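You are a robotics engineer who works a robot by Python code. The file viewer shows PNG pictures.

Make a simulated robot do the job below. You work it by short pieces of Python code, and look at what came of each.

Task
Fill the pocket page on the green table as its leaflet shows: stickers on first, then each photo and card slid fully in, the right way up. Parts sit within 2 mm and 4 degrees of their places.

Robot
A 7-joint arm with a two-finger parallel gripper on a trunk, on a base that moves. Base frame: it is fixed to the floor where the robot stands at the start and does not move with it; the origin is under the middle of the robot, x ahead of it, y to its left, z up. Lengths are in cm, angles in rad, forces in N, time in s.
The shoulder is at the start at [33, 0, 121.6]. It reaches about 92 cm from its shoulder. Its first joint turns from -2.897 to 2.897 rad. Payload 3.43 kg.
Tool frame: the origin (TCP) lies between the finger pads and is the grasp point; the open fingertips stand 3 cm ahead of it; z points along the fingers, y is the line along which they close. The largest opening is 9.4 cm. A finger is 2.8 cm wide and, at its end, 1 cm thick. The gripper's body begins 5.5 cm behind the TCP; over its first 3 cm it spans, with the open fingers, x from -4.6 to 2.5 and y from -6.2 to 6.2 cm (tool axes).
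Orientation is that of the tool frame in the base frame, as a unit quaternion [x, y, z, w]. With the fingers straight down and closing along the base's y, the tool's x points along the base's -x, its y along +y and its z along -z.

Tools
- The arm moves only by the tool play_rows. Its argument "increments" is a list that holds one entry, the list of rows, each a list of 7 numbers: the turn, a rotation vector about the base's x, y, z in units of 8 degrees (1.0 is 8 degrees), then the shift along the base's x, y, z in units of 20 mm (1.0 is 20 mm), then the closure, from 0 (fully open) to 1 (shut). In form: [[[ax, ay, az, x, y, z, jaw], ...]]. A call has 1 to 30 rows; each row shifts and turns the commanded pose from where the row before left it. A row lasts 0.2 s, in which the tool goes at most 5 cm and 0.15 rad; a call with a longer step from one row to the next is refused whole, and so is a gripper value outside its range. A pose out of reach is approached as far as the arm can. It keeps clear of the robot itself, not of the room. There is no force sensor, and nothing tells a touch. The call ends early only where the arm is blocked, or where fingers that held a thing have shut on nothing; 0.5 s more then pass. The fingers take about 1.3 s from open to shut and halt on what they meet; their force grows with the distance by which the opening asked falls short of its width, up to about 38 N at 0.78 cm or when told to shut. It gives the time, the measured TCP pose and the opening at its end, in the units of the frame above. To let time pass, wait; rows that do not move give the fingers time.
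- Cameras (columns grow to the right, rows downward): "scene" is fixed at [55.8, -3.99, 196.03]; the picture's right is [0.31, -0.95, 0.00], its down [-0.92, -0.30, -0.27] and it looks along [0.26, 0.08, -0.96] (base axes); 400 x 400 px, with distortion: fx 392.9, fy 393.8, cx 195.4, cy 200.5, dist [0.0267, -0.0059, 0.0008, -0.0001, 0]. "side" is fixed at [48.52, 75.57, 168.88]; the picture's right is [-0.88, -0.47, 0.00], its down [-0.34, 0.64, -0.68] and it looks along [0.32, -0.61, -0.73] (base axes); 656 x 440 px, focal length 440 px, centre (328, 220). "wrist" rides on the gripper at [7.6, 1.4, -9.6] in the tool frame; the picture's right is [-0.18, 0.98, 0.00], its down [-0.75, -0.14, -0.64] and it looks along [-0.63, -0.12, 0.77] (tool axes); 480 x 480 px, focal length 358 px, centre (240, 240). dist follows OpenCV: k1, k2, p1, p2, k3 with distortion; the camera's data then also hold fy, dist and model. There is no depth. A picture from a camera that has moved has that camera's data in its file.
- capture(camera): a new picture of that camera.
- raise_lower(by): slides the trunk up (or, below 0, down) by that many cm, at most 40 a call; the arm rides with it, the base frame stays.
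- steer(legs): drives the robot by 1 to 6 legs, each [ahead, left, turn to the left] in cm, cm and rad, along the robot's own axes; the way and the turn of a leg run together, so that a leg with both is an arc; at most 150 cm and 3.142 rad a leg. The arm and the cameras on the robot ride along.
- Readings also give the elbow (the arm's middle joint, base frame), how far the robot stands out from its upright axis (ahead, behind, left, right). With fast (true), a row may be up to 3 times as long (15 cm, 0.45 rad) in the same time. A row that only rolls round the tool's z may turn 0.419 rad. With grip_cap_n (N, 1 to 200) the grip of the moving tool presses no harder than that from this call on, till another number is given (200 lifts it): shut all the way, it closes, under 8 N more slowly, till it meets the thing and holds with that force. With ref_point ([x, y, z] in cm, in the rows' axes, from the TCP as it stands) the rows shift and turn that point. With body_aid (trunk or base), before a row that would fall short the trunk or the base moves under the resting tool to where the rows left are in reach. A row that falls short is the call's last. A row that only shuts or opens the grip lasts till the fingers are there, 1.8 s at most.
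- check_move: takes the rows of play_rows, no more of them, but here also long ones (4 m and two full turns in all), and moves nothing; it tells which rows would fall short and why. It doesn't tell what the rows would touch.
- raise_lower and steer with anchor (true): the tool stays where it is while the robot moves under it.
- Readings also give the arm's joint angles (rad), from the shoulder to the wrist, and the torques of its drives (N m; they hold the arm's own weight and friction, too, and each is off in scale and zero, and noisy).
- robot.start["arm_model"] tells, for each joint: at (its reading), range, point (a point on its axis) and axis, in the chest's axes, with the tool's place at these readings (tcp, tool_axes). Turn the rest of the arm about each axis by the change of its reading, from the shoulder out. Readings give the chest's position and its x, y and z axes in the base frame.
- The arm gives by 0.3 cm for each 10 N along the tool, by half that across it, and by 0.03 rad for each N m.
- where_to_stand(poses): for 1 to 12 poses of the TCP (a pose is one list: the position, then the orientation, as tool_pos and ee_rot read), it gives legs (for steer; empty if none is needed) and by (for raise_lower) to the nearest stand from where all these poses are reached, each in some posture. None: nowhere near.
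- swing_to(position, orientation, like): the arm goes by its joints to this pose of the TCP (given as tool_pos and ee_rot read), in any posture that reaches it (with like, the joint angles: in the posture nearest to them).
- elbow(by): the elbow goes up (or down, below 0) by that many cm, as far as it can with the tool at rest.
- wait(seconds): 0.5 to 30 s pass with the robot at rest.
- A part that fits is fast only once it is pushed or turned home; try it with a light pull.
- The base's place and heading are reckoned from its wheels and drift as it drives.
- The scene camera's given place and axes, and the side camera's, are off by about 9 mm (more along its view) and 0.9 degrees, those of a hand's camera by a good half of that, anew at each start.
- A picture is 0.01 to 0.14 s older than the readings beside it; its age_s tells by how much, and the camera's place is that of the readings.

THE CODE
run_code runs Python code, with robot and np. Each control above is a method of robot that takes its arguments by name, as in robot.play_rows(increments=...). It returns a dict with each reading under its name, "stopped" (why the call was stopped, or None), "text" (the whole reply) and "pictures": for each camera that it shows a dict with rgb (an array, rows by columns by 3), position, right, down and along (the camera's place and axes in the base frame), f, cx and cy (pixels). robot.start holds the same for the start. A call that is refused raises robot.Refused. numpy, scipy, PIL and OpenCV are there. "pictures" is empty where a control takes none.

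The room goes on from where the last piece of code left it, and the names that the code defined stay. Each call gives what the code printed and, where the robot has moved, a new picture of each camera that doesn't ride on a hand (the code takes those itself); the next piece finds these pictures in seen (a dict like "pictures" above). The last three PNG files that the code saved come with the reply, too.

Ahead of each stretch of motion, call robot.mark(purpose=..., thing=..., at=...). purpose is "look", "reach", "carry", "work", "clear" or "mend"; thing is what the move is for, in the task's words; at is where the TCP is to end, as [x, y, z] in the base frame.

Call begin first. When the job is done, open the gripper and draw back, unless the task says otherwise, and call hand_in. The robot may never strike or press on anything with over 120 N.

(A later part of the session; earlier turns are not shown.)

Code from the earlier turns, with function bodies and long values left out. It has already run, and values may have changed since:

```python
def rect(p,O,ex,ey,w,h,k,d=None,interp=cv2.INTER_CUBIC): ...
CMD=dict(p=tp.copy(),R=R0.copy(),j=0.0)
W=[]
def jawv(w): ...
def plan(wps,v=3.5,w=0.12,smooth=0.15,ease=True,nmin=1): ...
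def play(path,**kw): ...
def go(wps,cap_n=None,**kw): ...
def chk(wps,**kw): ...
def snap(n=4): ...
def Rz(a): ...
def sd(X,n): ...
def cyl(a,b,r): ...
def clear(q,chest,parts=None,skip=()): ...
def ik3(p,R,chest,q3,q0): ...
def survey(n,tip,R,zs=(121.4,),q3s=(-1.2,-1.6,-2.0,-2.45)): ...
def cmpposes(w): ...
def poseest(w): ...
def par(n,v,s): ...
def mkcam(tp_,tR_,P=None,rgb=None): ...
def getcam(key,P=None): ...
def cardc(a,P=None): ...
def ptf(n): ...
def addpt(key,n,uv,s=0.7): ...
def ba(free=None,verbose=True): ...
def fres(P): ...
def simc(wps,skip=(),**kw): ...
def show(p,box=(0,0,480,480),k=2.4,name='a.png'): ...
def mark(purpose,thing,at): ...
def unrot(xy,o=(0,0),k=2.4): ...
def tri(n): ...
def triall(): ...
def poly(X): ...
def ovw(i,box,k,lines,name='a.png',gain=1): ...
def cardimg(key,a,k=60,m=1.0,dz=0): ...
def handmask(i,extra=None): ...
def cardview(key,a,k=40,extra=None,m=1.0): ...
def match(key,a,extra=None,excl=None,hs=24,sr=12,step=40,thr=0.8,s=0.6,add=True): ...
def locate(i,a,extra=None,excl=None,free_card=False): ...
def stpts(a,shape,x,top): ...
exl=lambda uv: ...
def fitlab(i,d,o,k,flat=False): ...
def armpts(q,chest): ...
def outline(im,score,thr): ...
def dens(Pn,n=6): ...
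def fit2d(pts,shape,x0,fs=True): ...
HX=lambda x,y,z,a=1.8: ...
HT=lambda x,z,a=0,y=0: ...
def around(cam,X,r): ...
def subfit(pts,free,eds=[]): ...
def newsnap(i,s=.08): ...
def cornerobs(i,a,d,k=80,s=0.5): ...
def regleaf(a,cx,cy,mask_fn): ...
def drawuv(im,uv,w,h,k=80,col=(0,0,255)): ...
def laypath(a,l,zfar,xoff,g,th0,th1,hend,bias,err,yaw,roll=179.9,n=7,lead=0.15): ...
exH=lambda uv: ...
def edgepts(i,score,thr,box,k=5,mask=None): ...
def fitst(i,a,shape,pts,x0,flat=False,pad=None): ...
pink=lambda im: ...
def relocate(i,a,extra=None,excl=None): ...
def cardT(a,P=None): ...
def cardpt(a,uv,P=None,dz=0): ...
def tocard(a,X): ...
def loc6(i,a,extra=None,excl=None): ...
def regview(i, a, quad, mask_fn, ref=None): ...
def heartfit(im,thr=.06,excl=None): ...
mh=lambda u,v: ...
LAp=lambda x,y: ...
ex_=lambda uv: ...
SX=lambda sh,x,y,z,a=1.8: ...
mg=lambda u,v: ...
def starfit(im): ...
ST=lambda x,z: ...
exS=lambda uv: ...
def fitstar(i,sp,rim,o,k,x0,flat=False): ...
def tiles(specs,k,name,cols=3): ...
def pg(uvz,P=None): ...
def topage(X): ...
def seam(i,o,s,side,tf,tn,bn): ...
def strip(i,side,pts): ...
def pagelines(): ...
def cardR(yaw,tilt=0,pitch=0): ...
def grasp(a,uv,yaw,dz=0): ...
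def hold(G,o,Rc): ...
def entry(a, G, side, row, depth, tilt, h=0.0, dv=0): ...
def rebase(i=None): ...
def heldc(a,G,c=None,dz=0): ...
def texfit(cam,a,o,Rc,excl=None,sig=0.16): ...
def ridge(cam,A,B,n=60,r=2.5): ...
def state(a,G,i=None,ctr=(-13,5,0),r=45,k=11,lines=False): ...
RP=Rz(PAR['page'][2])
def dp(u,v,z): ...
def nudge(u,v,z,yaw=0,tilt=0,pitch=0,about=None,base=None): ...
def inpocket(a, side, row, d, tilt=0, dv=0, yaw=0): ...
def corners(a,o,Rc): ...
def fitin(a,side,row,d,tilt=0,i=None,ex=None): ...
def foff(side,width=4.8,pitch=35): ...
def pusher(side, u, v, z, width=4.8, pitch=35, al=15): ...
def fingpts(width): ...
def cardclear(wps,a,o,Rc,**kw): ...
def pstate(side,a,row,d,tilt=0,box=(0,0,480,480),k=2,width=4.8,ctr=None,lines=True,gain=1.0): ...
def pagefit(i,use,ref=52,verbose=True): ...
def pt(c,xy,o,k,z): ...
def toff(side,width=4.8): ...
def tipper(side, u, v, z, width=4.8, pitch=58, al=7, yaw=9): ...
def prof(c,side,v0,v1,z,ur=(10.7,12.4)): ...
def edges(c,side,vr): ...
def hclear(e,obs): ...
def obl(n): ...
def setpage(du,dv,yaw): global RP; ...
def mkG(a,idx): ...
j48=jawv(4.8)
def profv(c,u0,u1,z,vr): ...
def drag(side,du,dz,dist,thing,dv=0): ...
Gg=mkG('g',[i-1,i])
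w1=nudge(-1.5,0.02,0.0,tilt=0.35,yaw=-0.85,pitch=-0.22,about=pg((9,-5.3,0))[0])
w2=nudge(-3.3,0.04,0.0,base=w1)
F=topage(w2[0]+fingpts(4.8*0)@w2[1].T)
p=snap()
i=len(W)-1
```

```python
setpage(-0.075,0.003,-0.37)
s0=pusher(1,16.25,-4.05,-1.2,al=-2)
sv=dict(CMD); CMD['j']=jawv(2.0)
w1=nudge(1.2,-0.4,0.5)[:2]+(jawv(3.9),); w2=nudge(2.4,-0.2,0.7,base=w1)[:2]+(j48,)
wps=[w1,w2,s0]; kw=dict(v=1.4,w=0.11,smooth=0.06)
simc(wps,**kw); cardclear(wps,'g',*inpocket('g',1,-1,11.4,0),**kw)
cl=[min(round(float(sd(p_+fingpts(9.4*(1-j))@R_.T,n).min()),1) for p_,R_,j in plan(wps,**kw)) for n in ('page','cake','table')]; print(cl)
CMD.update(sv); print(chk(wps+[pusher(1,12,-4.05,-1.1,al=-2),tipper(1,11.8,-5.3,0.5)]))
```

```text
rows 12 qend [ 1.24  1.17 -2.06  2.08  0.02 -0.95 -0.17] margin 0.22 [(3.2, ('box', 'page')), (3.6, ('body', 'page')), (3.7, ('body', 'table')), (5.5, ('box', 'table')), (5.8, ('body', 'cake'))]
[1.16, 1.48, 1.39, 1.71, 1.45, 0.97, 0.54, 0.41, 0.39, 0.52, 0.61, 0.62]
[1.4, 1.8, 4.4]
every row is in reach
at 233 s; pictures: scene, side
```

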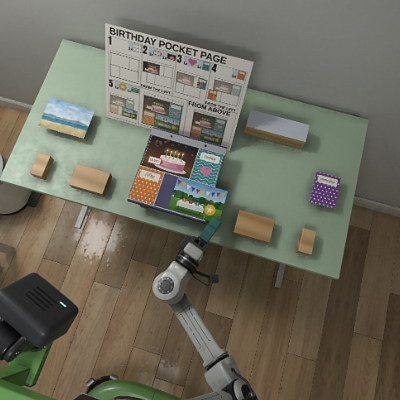

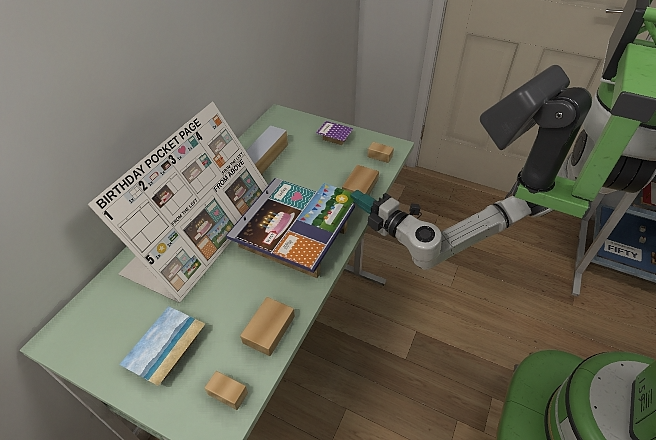

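```python
w2=nudge(3.2,-0.2,0.7,base=w1)[:2]+(j48,); wps=[w1,w2,s0]
mark('clear','garden photo',w1[0])
play([(CMD['p'],CMD['R'],jawv(2.0))])
mark('reach','garden photo',s0[0])
go(wps,**kw)
p=snap(); cmpposes(p); i=len(W)-1; pstate(1,'g',-1,11.4,0,lines=False); fitin('g',1,-1,11.4,0,ex=lambda u,v,k:(u>3)&(v<1)&(k=='scene'))
fitin('o',-1,-1,7.9,0); fitin('t',1,1,7.9,0); fitin('c',-1,1,15.54,0)
```

```text
t 234.1 stop None pos [79.72 -2.45 87.57] err [0.141 0.128 0.045] eul [ -17.427   -0.144 -179.804] rerr [0.041 0.026 0.319] w 2.0
   q [1.429, 0.698, -2.318, 1.843, -1.15, -1.215, 0.237] tau [-0.29, 7.19, 5.03, 5.96, -1.05, -0.32, 0.1] elbow [38.49, -21.23, 91.49] chest [33.11, 0.04, 121.6]
t 237.0 stop None pos [87.47 -5.81 90.73] err [0.058 0.124 0.064] eul [   2.863   35.113 -177.411] rerr [ 0.114  0.144 -0.122] w 4.66
   q [1.23, 1.189, -2.066, 2.077, 0.024, -0.951, -0.148] tau [-0.87, 14.07, 8.79, 3.52, -1.5, 0.02, 0.14] elbow [47.61, -30.82, 106.17] chest [33.11, 0.04, 121.6]
snap 104
read [0.058 0.124 0.064] cam [-0.114 -0.034  0.047] fk [0.124 0.236 0.14 ] | rot read [ 0.114  0.144 -0.122] fk [ 0.164  0.073 -0.02 ]
finger [16.119 -4.041 -1.107] [   2.894   35.085 -177.422]
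side depth 11.416 dv 0.123 yaw 0.2 rms 15.7
scene depth 11.386 dv 0.147 yaw 0.4 rms 9.5
side depth 7.884 dv 0.024 yaw 0.42 rms 15.3
scene depth 7.912 dv 0.02 yaw 0.4 rms 6.2
side depth 7.853 dv -0.01 yaw 1.09 rms 22.8
scene depth 7.821 dv 0.008 yaw 0.98 rms 8.1
side depth 15.493 dv -0.101 yaw 0.14 rms 14.4
scene depth 15.544 dv -0.076 yaw 0.24 rms 7.8
at 237 s; pictures: scene, side, a.png, b.png, c.png
```

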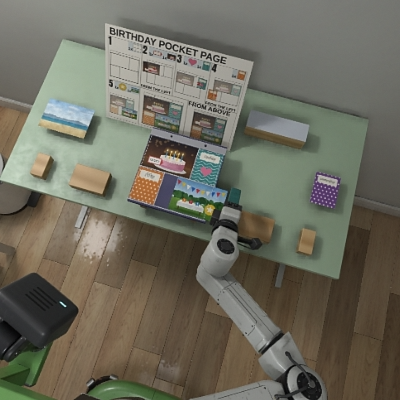

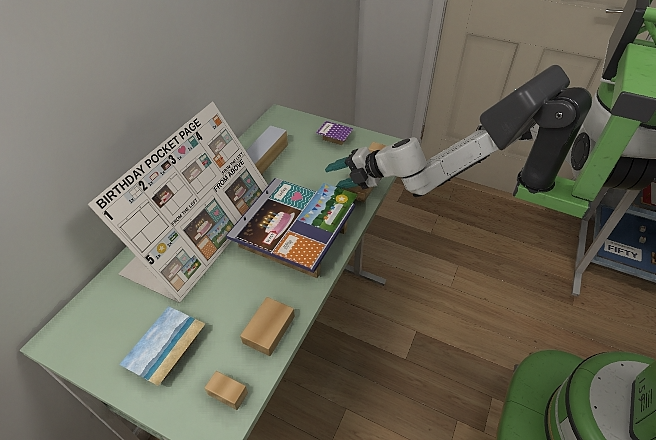

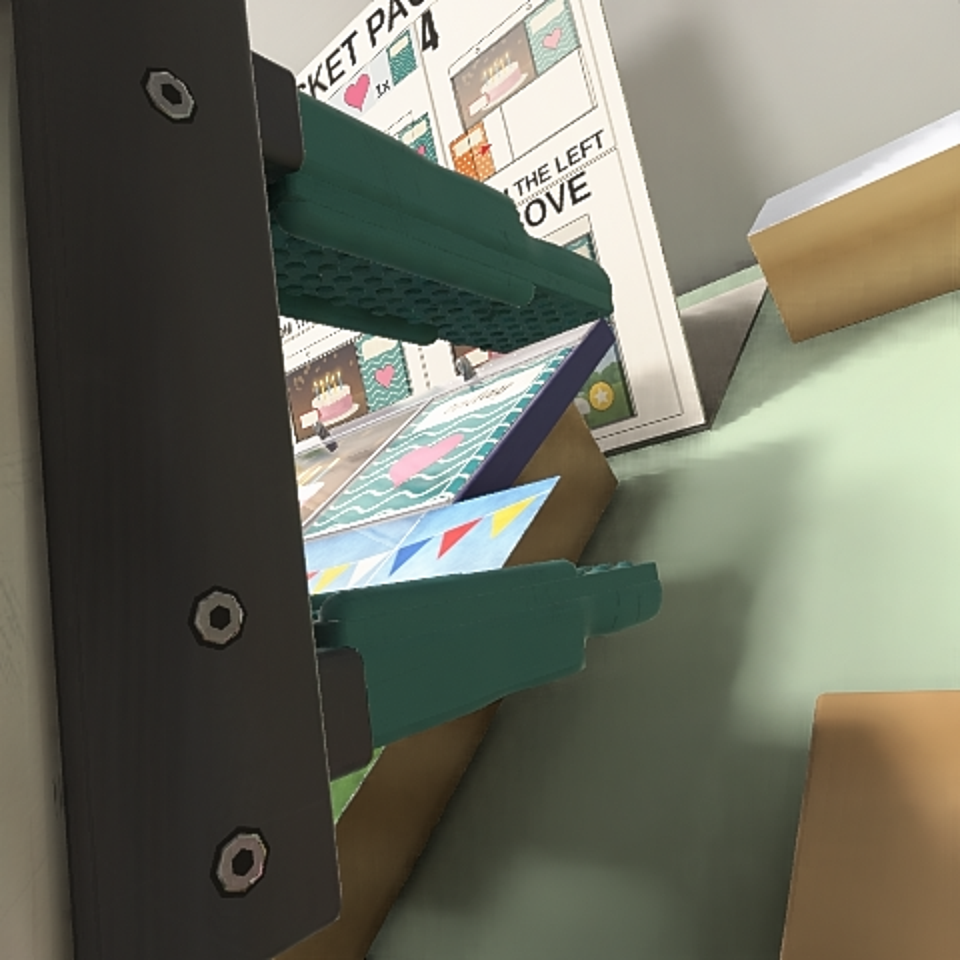

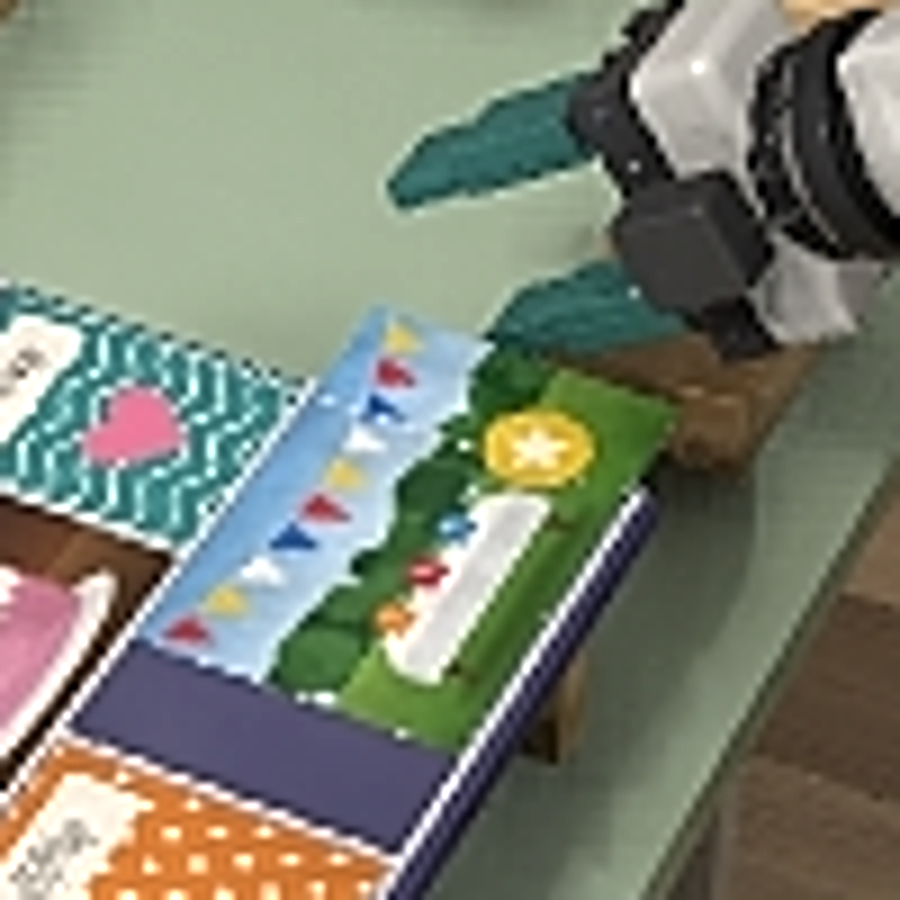

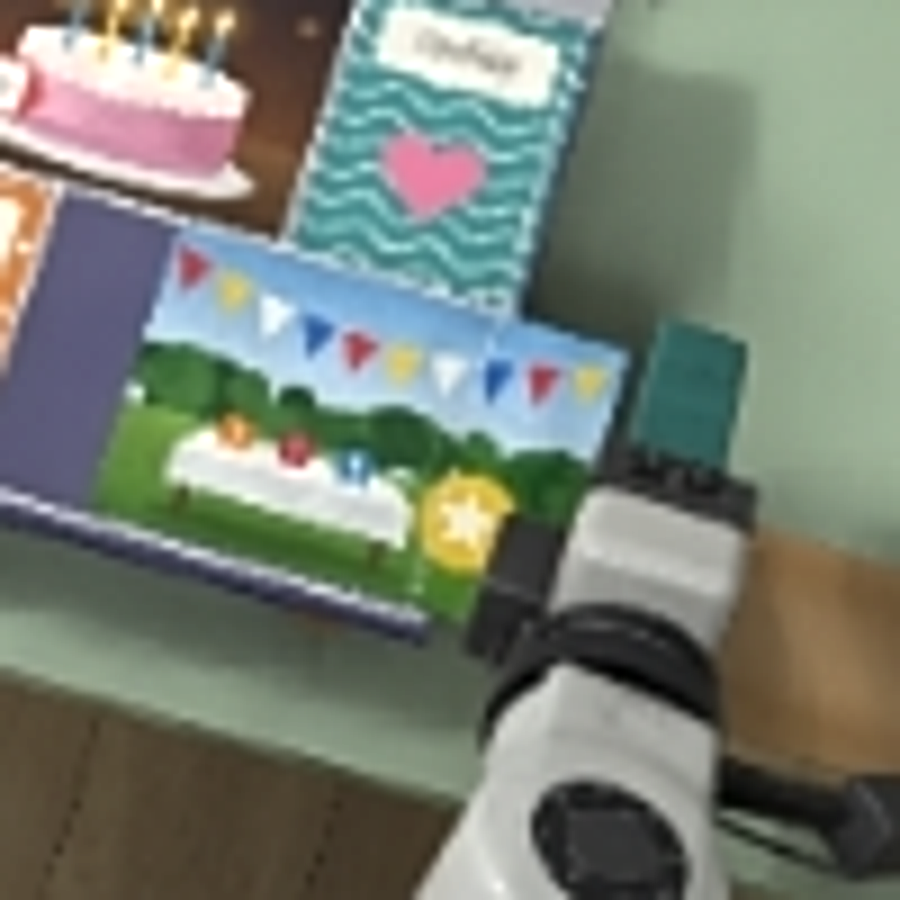

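```python
w1=nudge(-4.15,-0.10,0.05)
mark('work','garden photo',w1[0])
go([w1],v=0.55)
p=snap(); cmpposes(p); i=len(W)-1; c=getcam(('w',i)); pstate(1,'g',-1,15.05,0,lines=False); fitin('g',1,-1,15.05,0,ex=lambda u,v,k:(u>3)&(v<1)&(k=='scene'))
fitin('o',-1,-1,7.9,0); fitin('c',-1,1,15.54,0)
```

```text
t 239.2 stop None pos [87.39 -2.33 90.8 ] err [ 0.187 -0.542  0.084] eul [   2.435   35.069 -178.57 ] rerr [-0.831  0.055  0.115] w 4.66
   q [1.155, 1.169, -2.066, 2.091, 0.0, -1.044, -0.12] tau [-6.31, 10.93, 7.31, 7.65, -1.2, 2.43, 0.41] elbow [49.47, -29.47, 105.62] chest [33.15, -0.17, 121.79]
snap 105
read [ 0.187 -0.542  0.084] cam [-0.032 -0.603  0.099] fk [ 0.176 -0.558  0.048] | rot read [-0.831  0.055  0.115] fk [-0.73   0.039 -0.023]
finger [12.718 -4.068 -1.086] [   2.393   35.068 -178.517]
side depth 14.111 dv -0.007 yaw 0.84 rms 16.6
scene depth 14.289 dv -0.028 yaw 0.92 rms 10.2
side depth 7.719 dv 0.065 yaw -0.2 rms 15.4
scene depth 7.714 dv 0.068 yaw -0.09 rms 5.9
side depth 15.4 dv -0.074 yaw -0.25 rms 14.7
scene depth 15.424 dv -0.058 yaw -0.19 rms 7.5
at 239 s; pictures: scene, side, a.png, b.png, c.png
```

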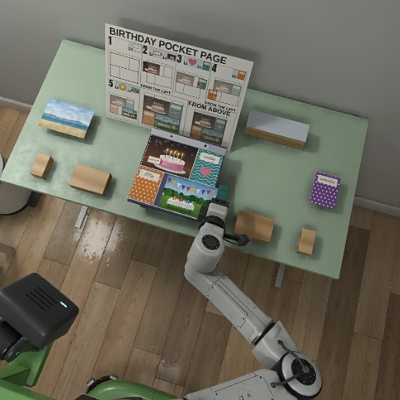

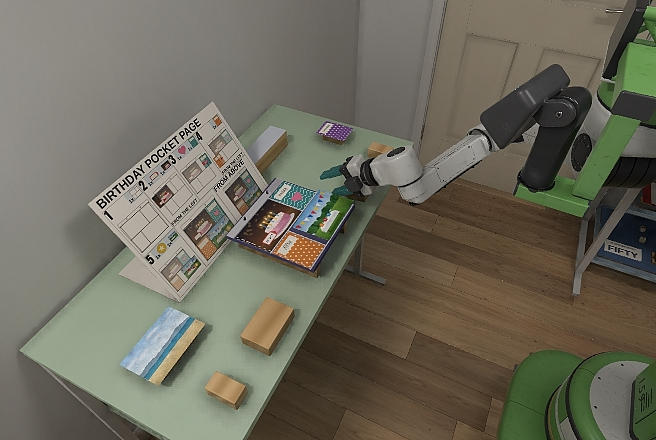

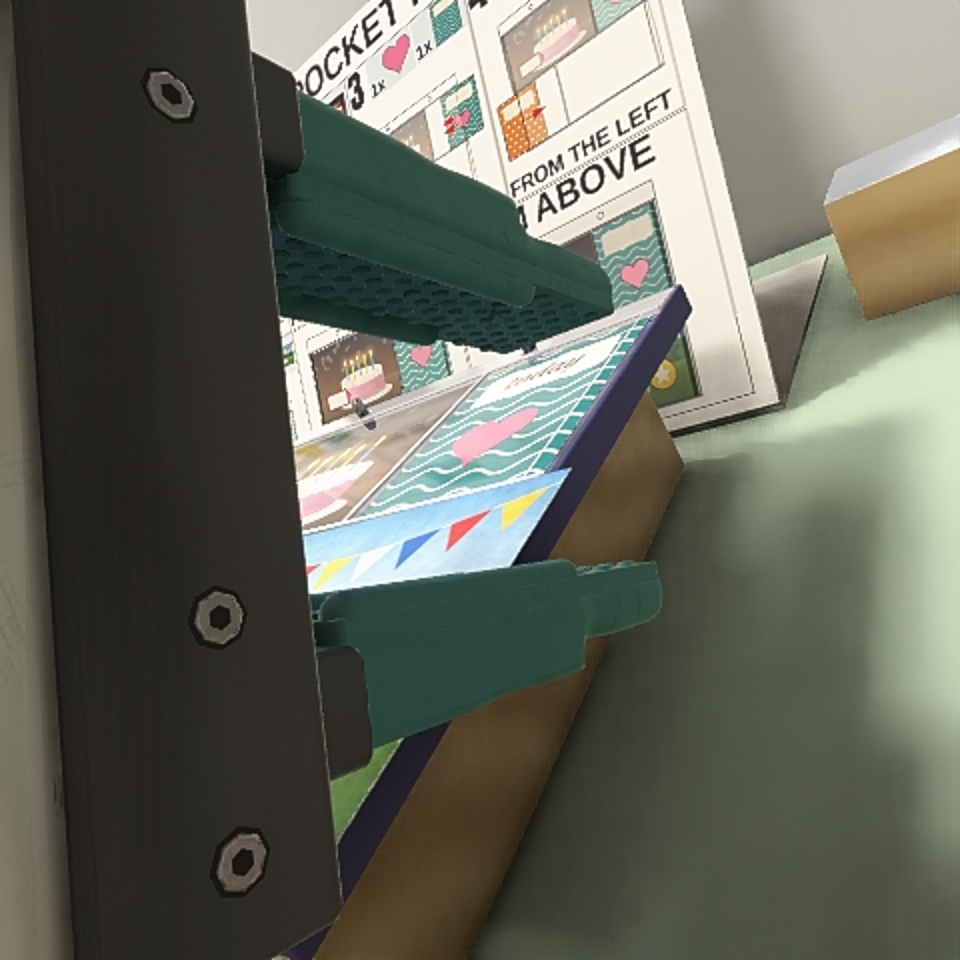

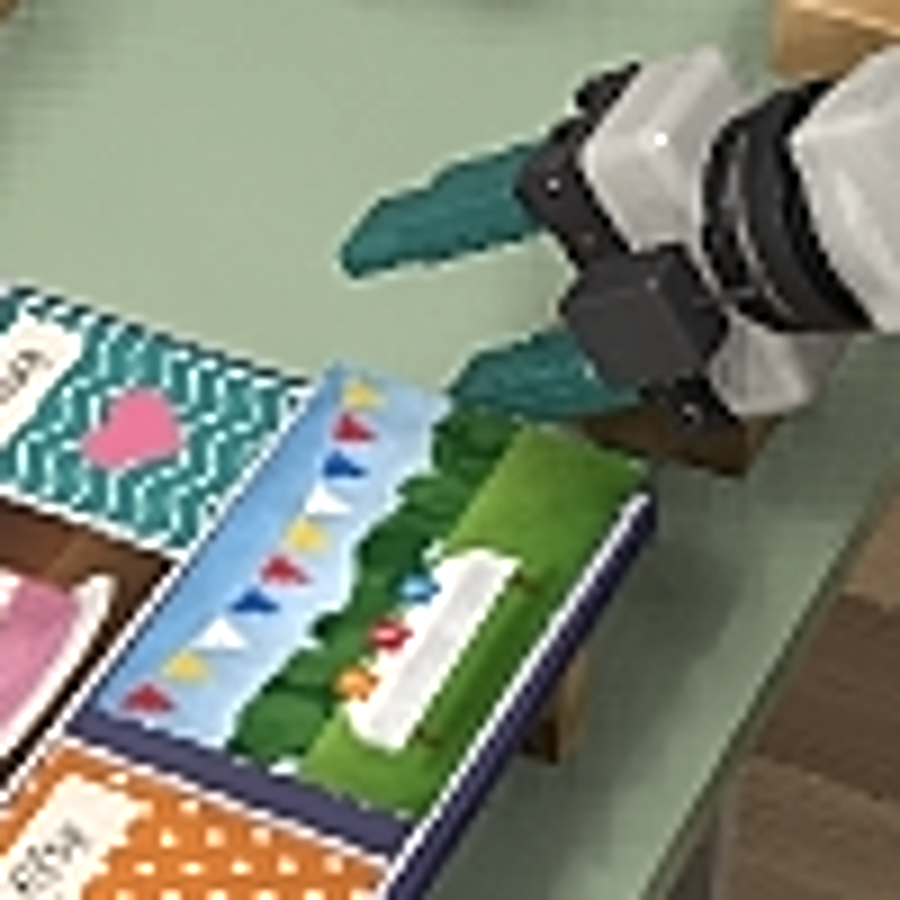

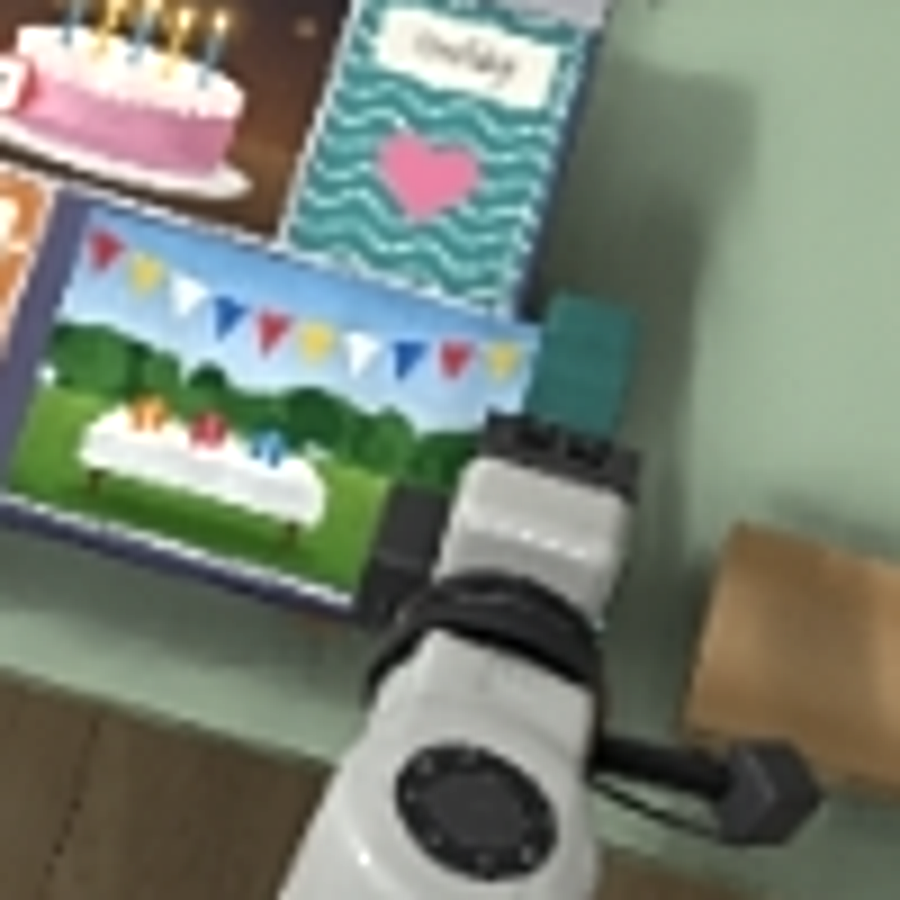

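```python
import inspect
from PIL import Image
def pagerect(cam,u0,u1,v0,v1,z=0.1,k=50):
    O=pg((u0,v1,z))[0]; return rect(cam,O,RP[:,0],-RP[:,1],u1-u0,v1-v0,k)
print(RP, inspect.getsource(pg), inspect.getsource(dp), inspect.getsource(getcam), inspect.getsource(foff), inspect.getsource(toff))
show(W[104],name='a.png'); show(W[105],name='b.png')
Image.fromarray(W[105]['side']['rgb']).resize((1312,880),Image.LANCZOS).save('c.png')
```

```text
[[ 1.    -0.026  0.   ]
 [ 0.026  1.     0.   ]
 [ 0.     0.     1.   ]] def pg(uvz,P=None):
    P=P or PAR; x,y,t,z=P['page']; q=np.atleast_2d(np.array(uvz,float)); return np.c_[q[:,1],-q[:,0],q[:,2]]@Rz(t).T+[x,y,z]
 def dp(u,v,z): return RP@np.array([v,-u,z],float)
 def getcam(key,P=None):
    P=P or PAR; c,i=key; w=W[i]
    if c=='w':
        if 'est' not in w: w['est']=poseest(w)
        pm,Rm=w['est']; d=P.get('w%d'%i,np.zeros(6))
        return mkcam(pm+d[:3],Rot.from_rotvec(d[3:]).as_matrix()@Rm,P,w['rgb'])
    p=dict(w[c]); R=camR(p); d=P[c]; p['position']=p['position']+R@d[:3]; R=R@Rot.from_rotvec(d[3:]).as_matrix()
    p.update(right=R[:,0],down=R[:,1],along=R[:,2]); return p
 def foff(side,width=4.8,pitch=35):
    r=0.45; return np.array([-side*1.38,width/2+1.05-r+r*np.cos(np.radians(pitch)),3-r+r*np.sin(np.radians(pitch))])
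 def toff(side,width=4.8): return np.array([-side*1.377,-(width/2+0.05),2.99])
at 239 s; pictures: a.png, b.png, c.png
```

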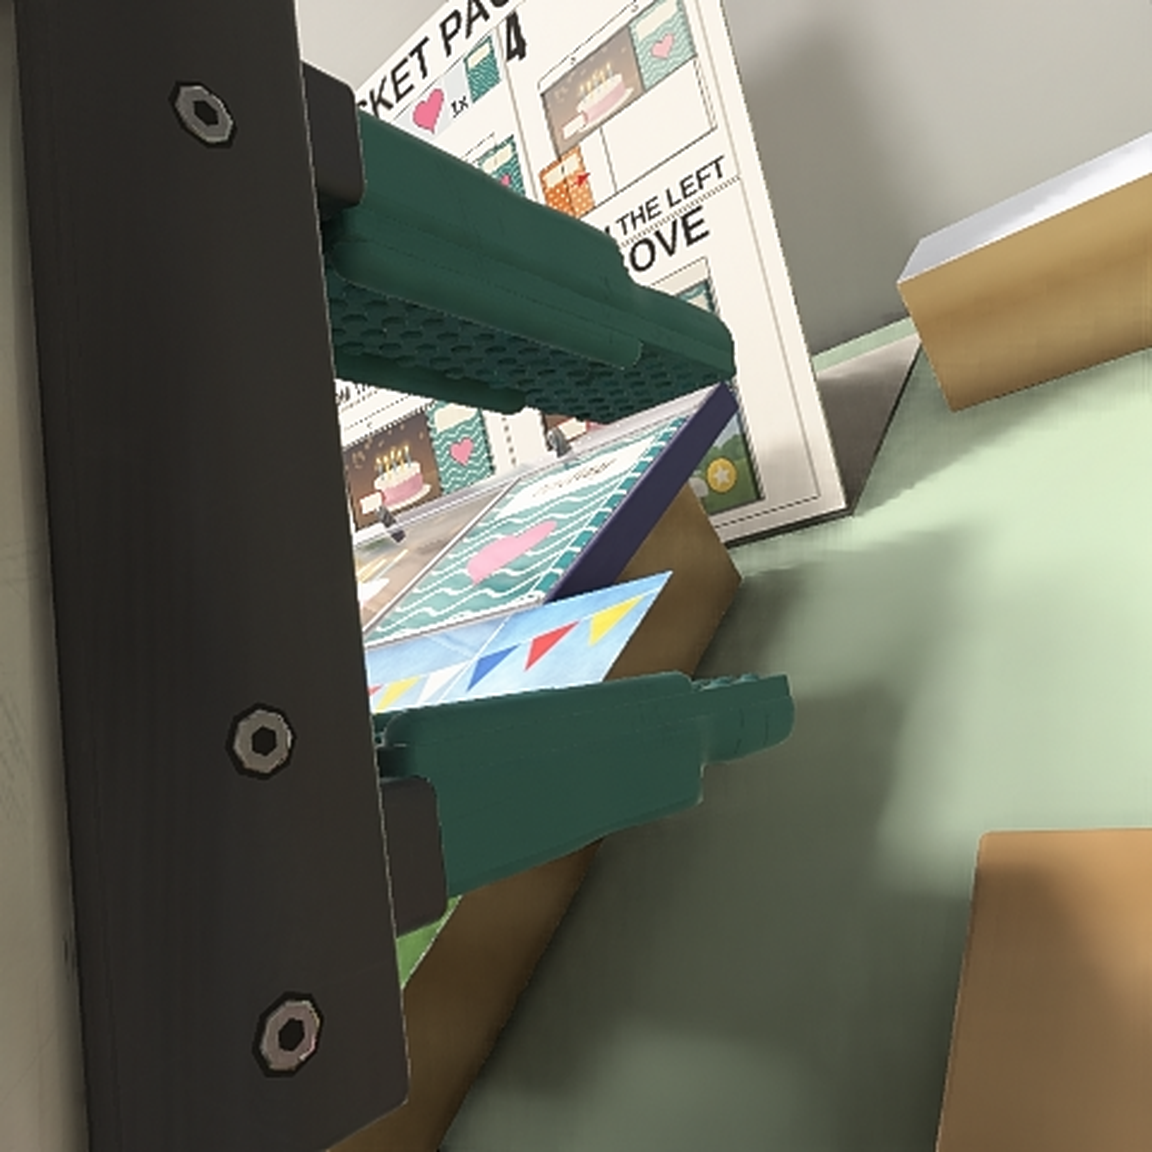

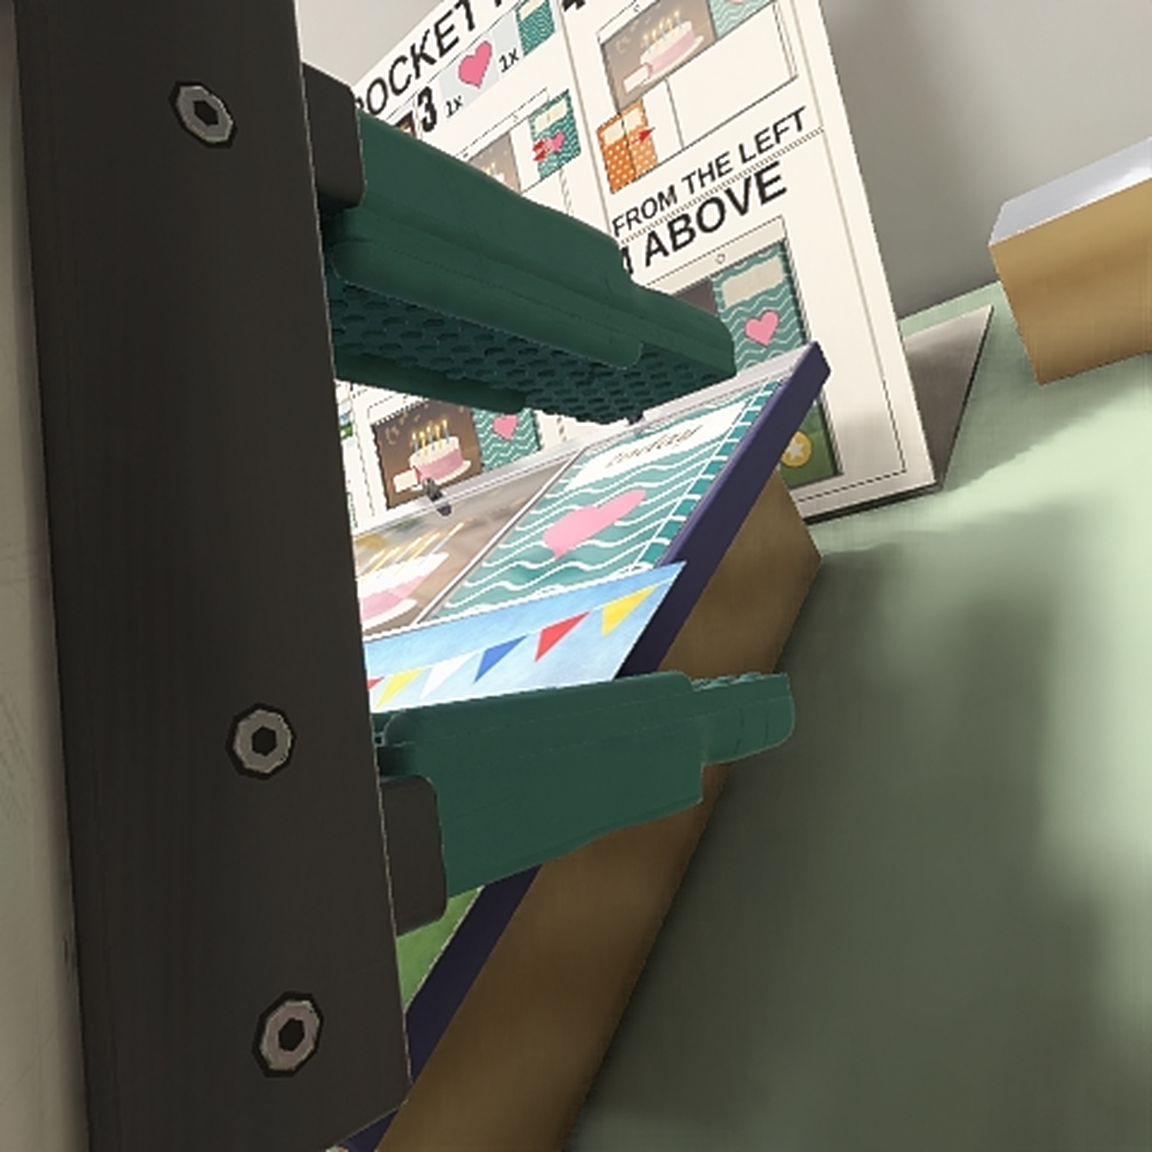

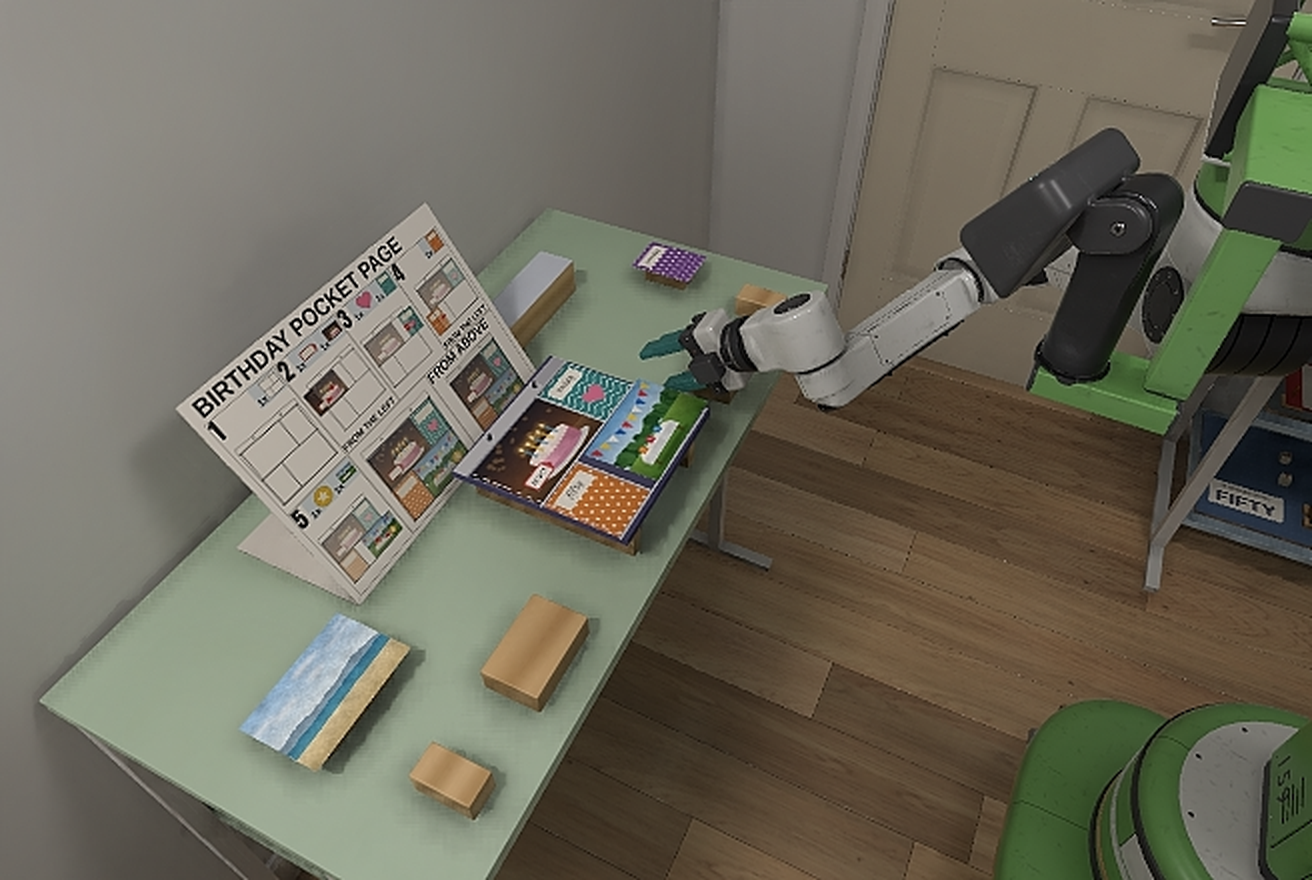

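```python
rows=[]
for kk in ('side','scene'):
    rows.append(np.hstack([pagerect(getcam((kk,i)),2,18,-13,3,0.1,32) for i in (103,104,105)]))
Image.fromarray(np.vstack(rows)).save('a.png')
for kk,n in (('side','b.png'),('scene','c.png')):
    d=np.abs(W[105][kk]['rgb'].astype(int)-W[104][kk]['rgb'].astype(int)).clip(0,60)*4
    Image.fromarray(d.astype(np.uint8)).resize((d.shape[1]*2,d.shape[0]*2),Image.NEAREST).save(n)
```

```text
at 239 s; pictures: a.png, b.png, c.png
```

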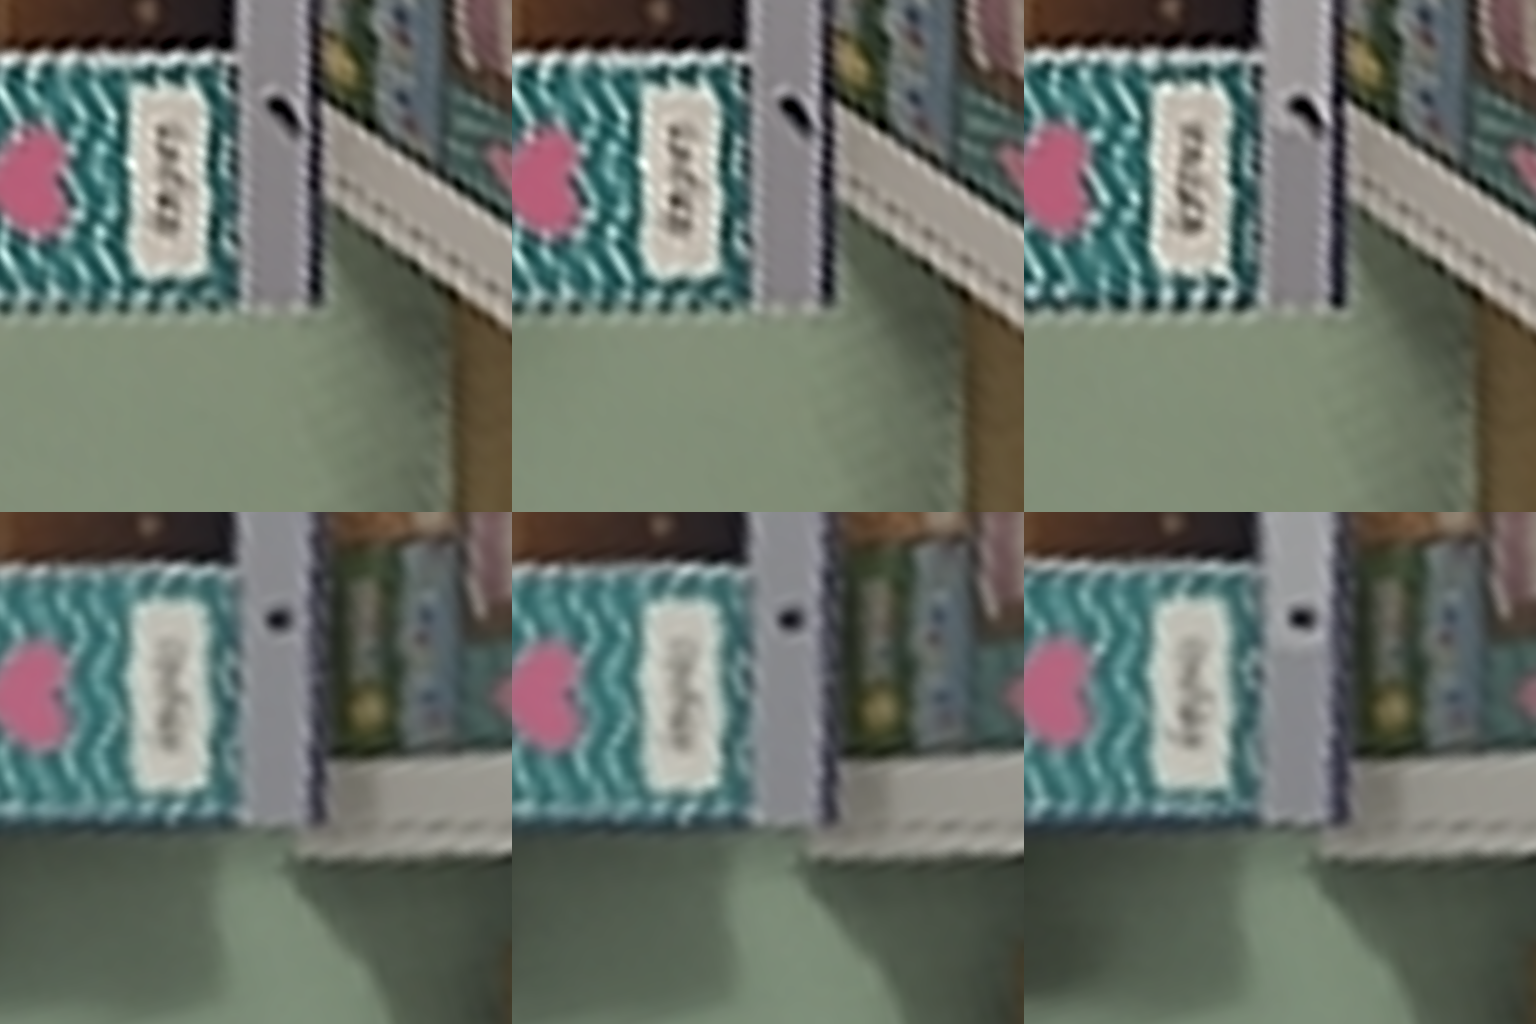

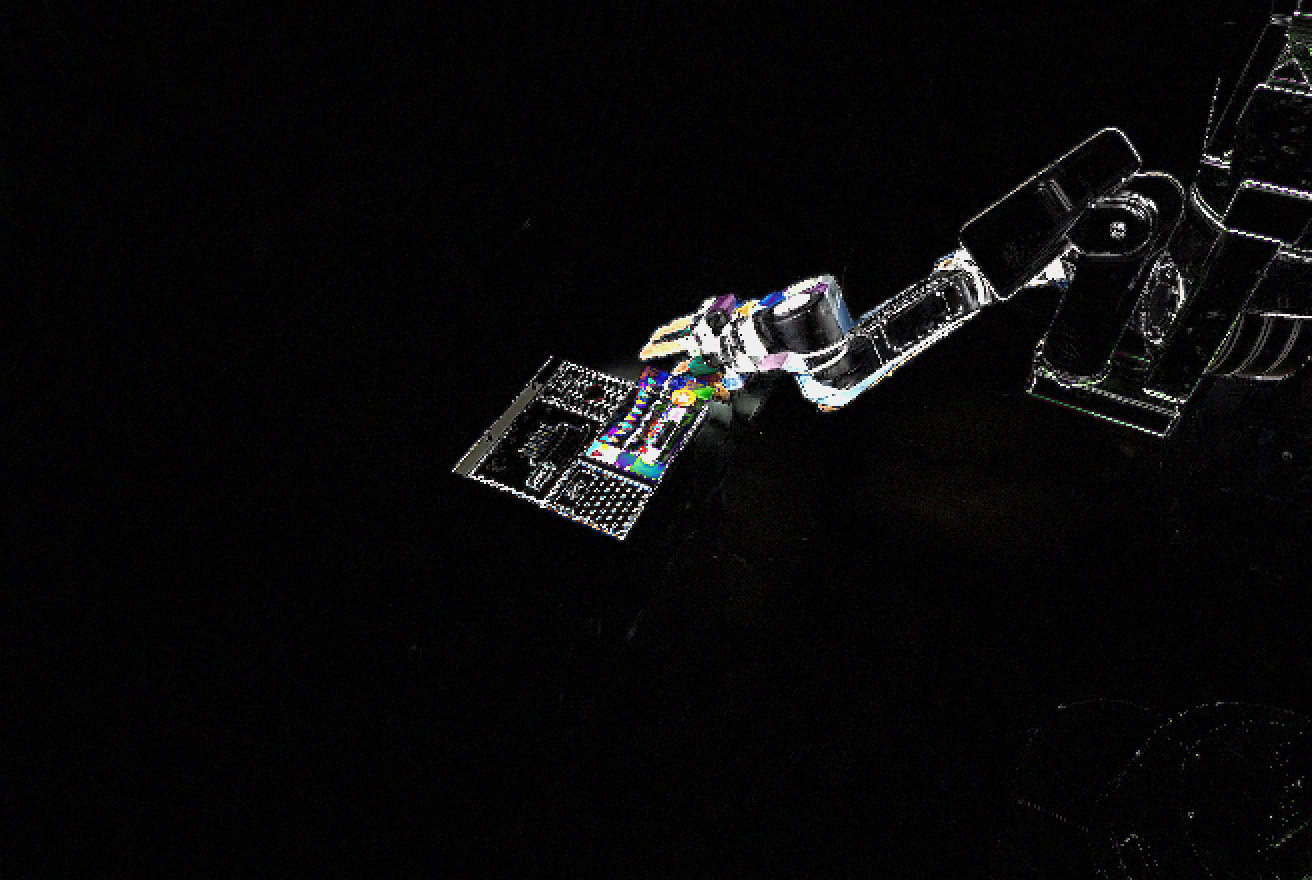

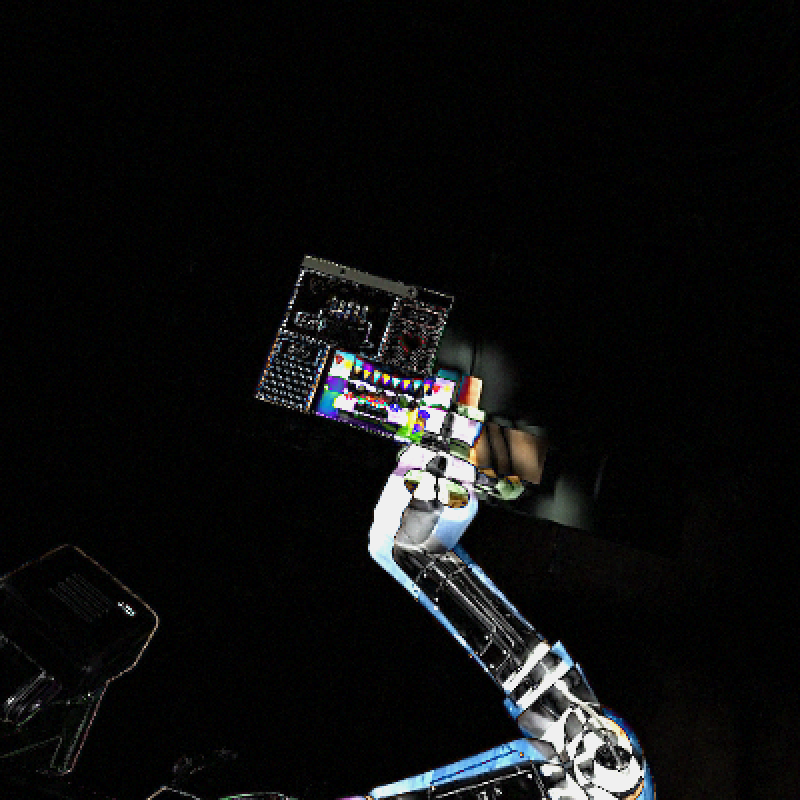

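```python
def pagerect(cam,u0,u1,v0,v1,z=0.1,k=50):
    O=pg((u0,v1,z))[0]; return rect(cam,O,dp(1,0,0),dp(0,-1,0),u1-u0,v1-v0,k)
rows=[]
for kk in ('side','scene'):
    rows.append(np.hstack([pagerect(getcam((kk,i)),2,18,-13,3,0.1,32) for i in (103,104,105)]))
Image.fromarray(np.vstack(rows)).save('a.png')
rows=[]
for kk in ('side','scene'):
    rows.append(np.hstack([pagerect(getcam((kk,i)),-14,18,-13,15,0.1,22) for i in (104,105)]))
Image.fromarray(np.vstack(rows)).save('b.png')
```

```text
at 239 s; pictures: a.png, b.png
```

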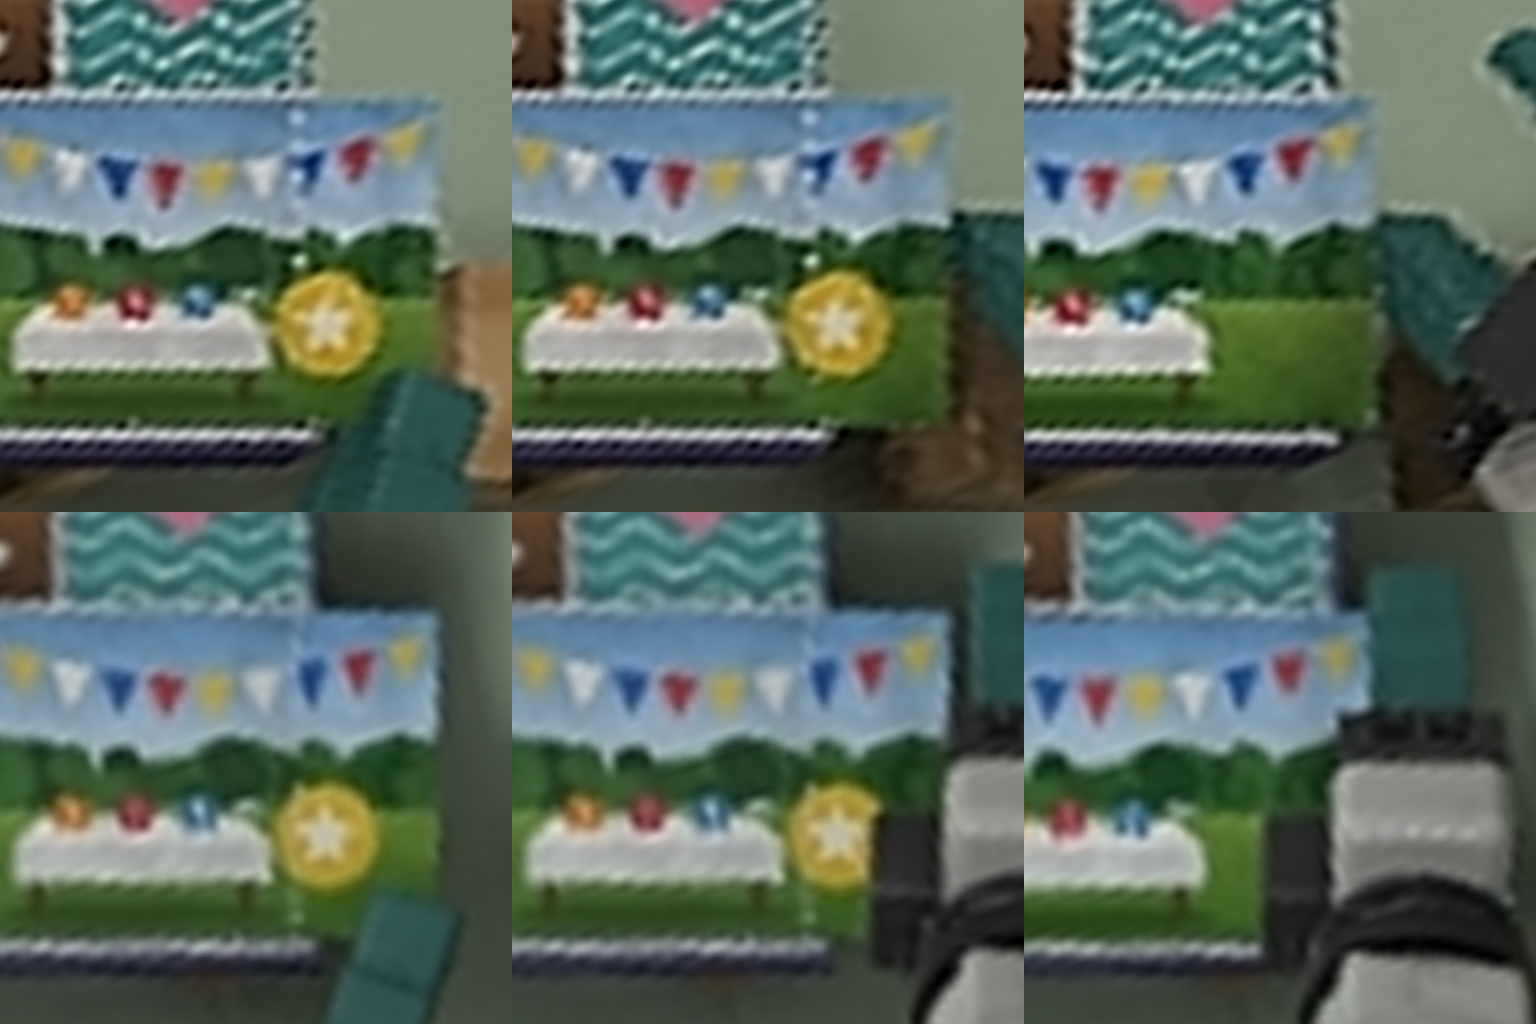

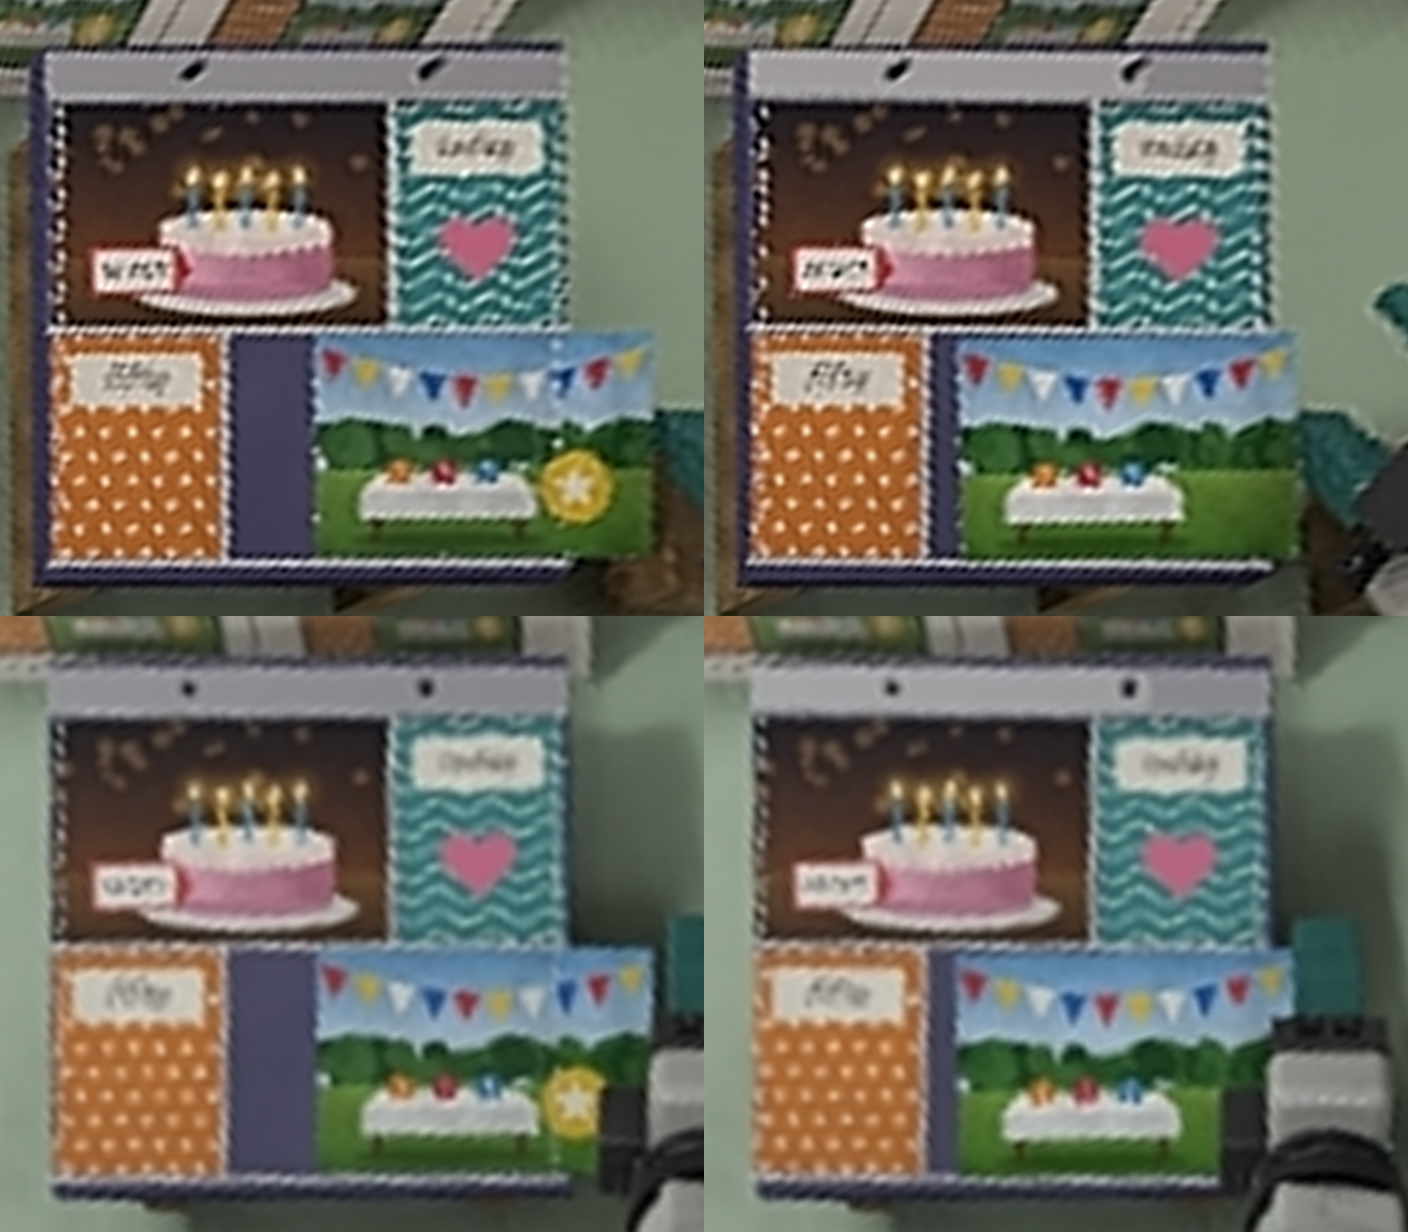

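```python
show(W[104],(140,220,300,310),9,'a.png'); show(W[105],(140,220,300,310),9,'b.png')
show(W[105],(130,350,260,480),8,'c.png')
fitin('g',1,-1,14.2,0,105,ex=lambda u,v,k:(u>2.2))
fitin('g',1,-1,11.4,0,104,ex=lambda u,v,k:(u>2.2))
```

```text
side depth 14.102 dv 0.011 yaw 1.09 rms 16.3
scene depth 14.281 dv -0.021 yaw 1.1 rms 9.4
side depth 11.412 dv 0.134 yaw 0.3 rms 15.2
scene depth 11.39 dv 0.153 yaw 0.5 rms 9.0
at 239 s; pictures: a.png, b.png, c.png
```

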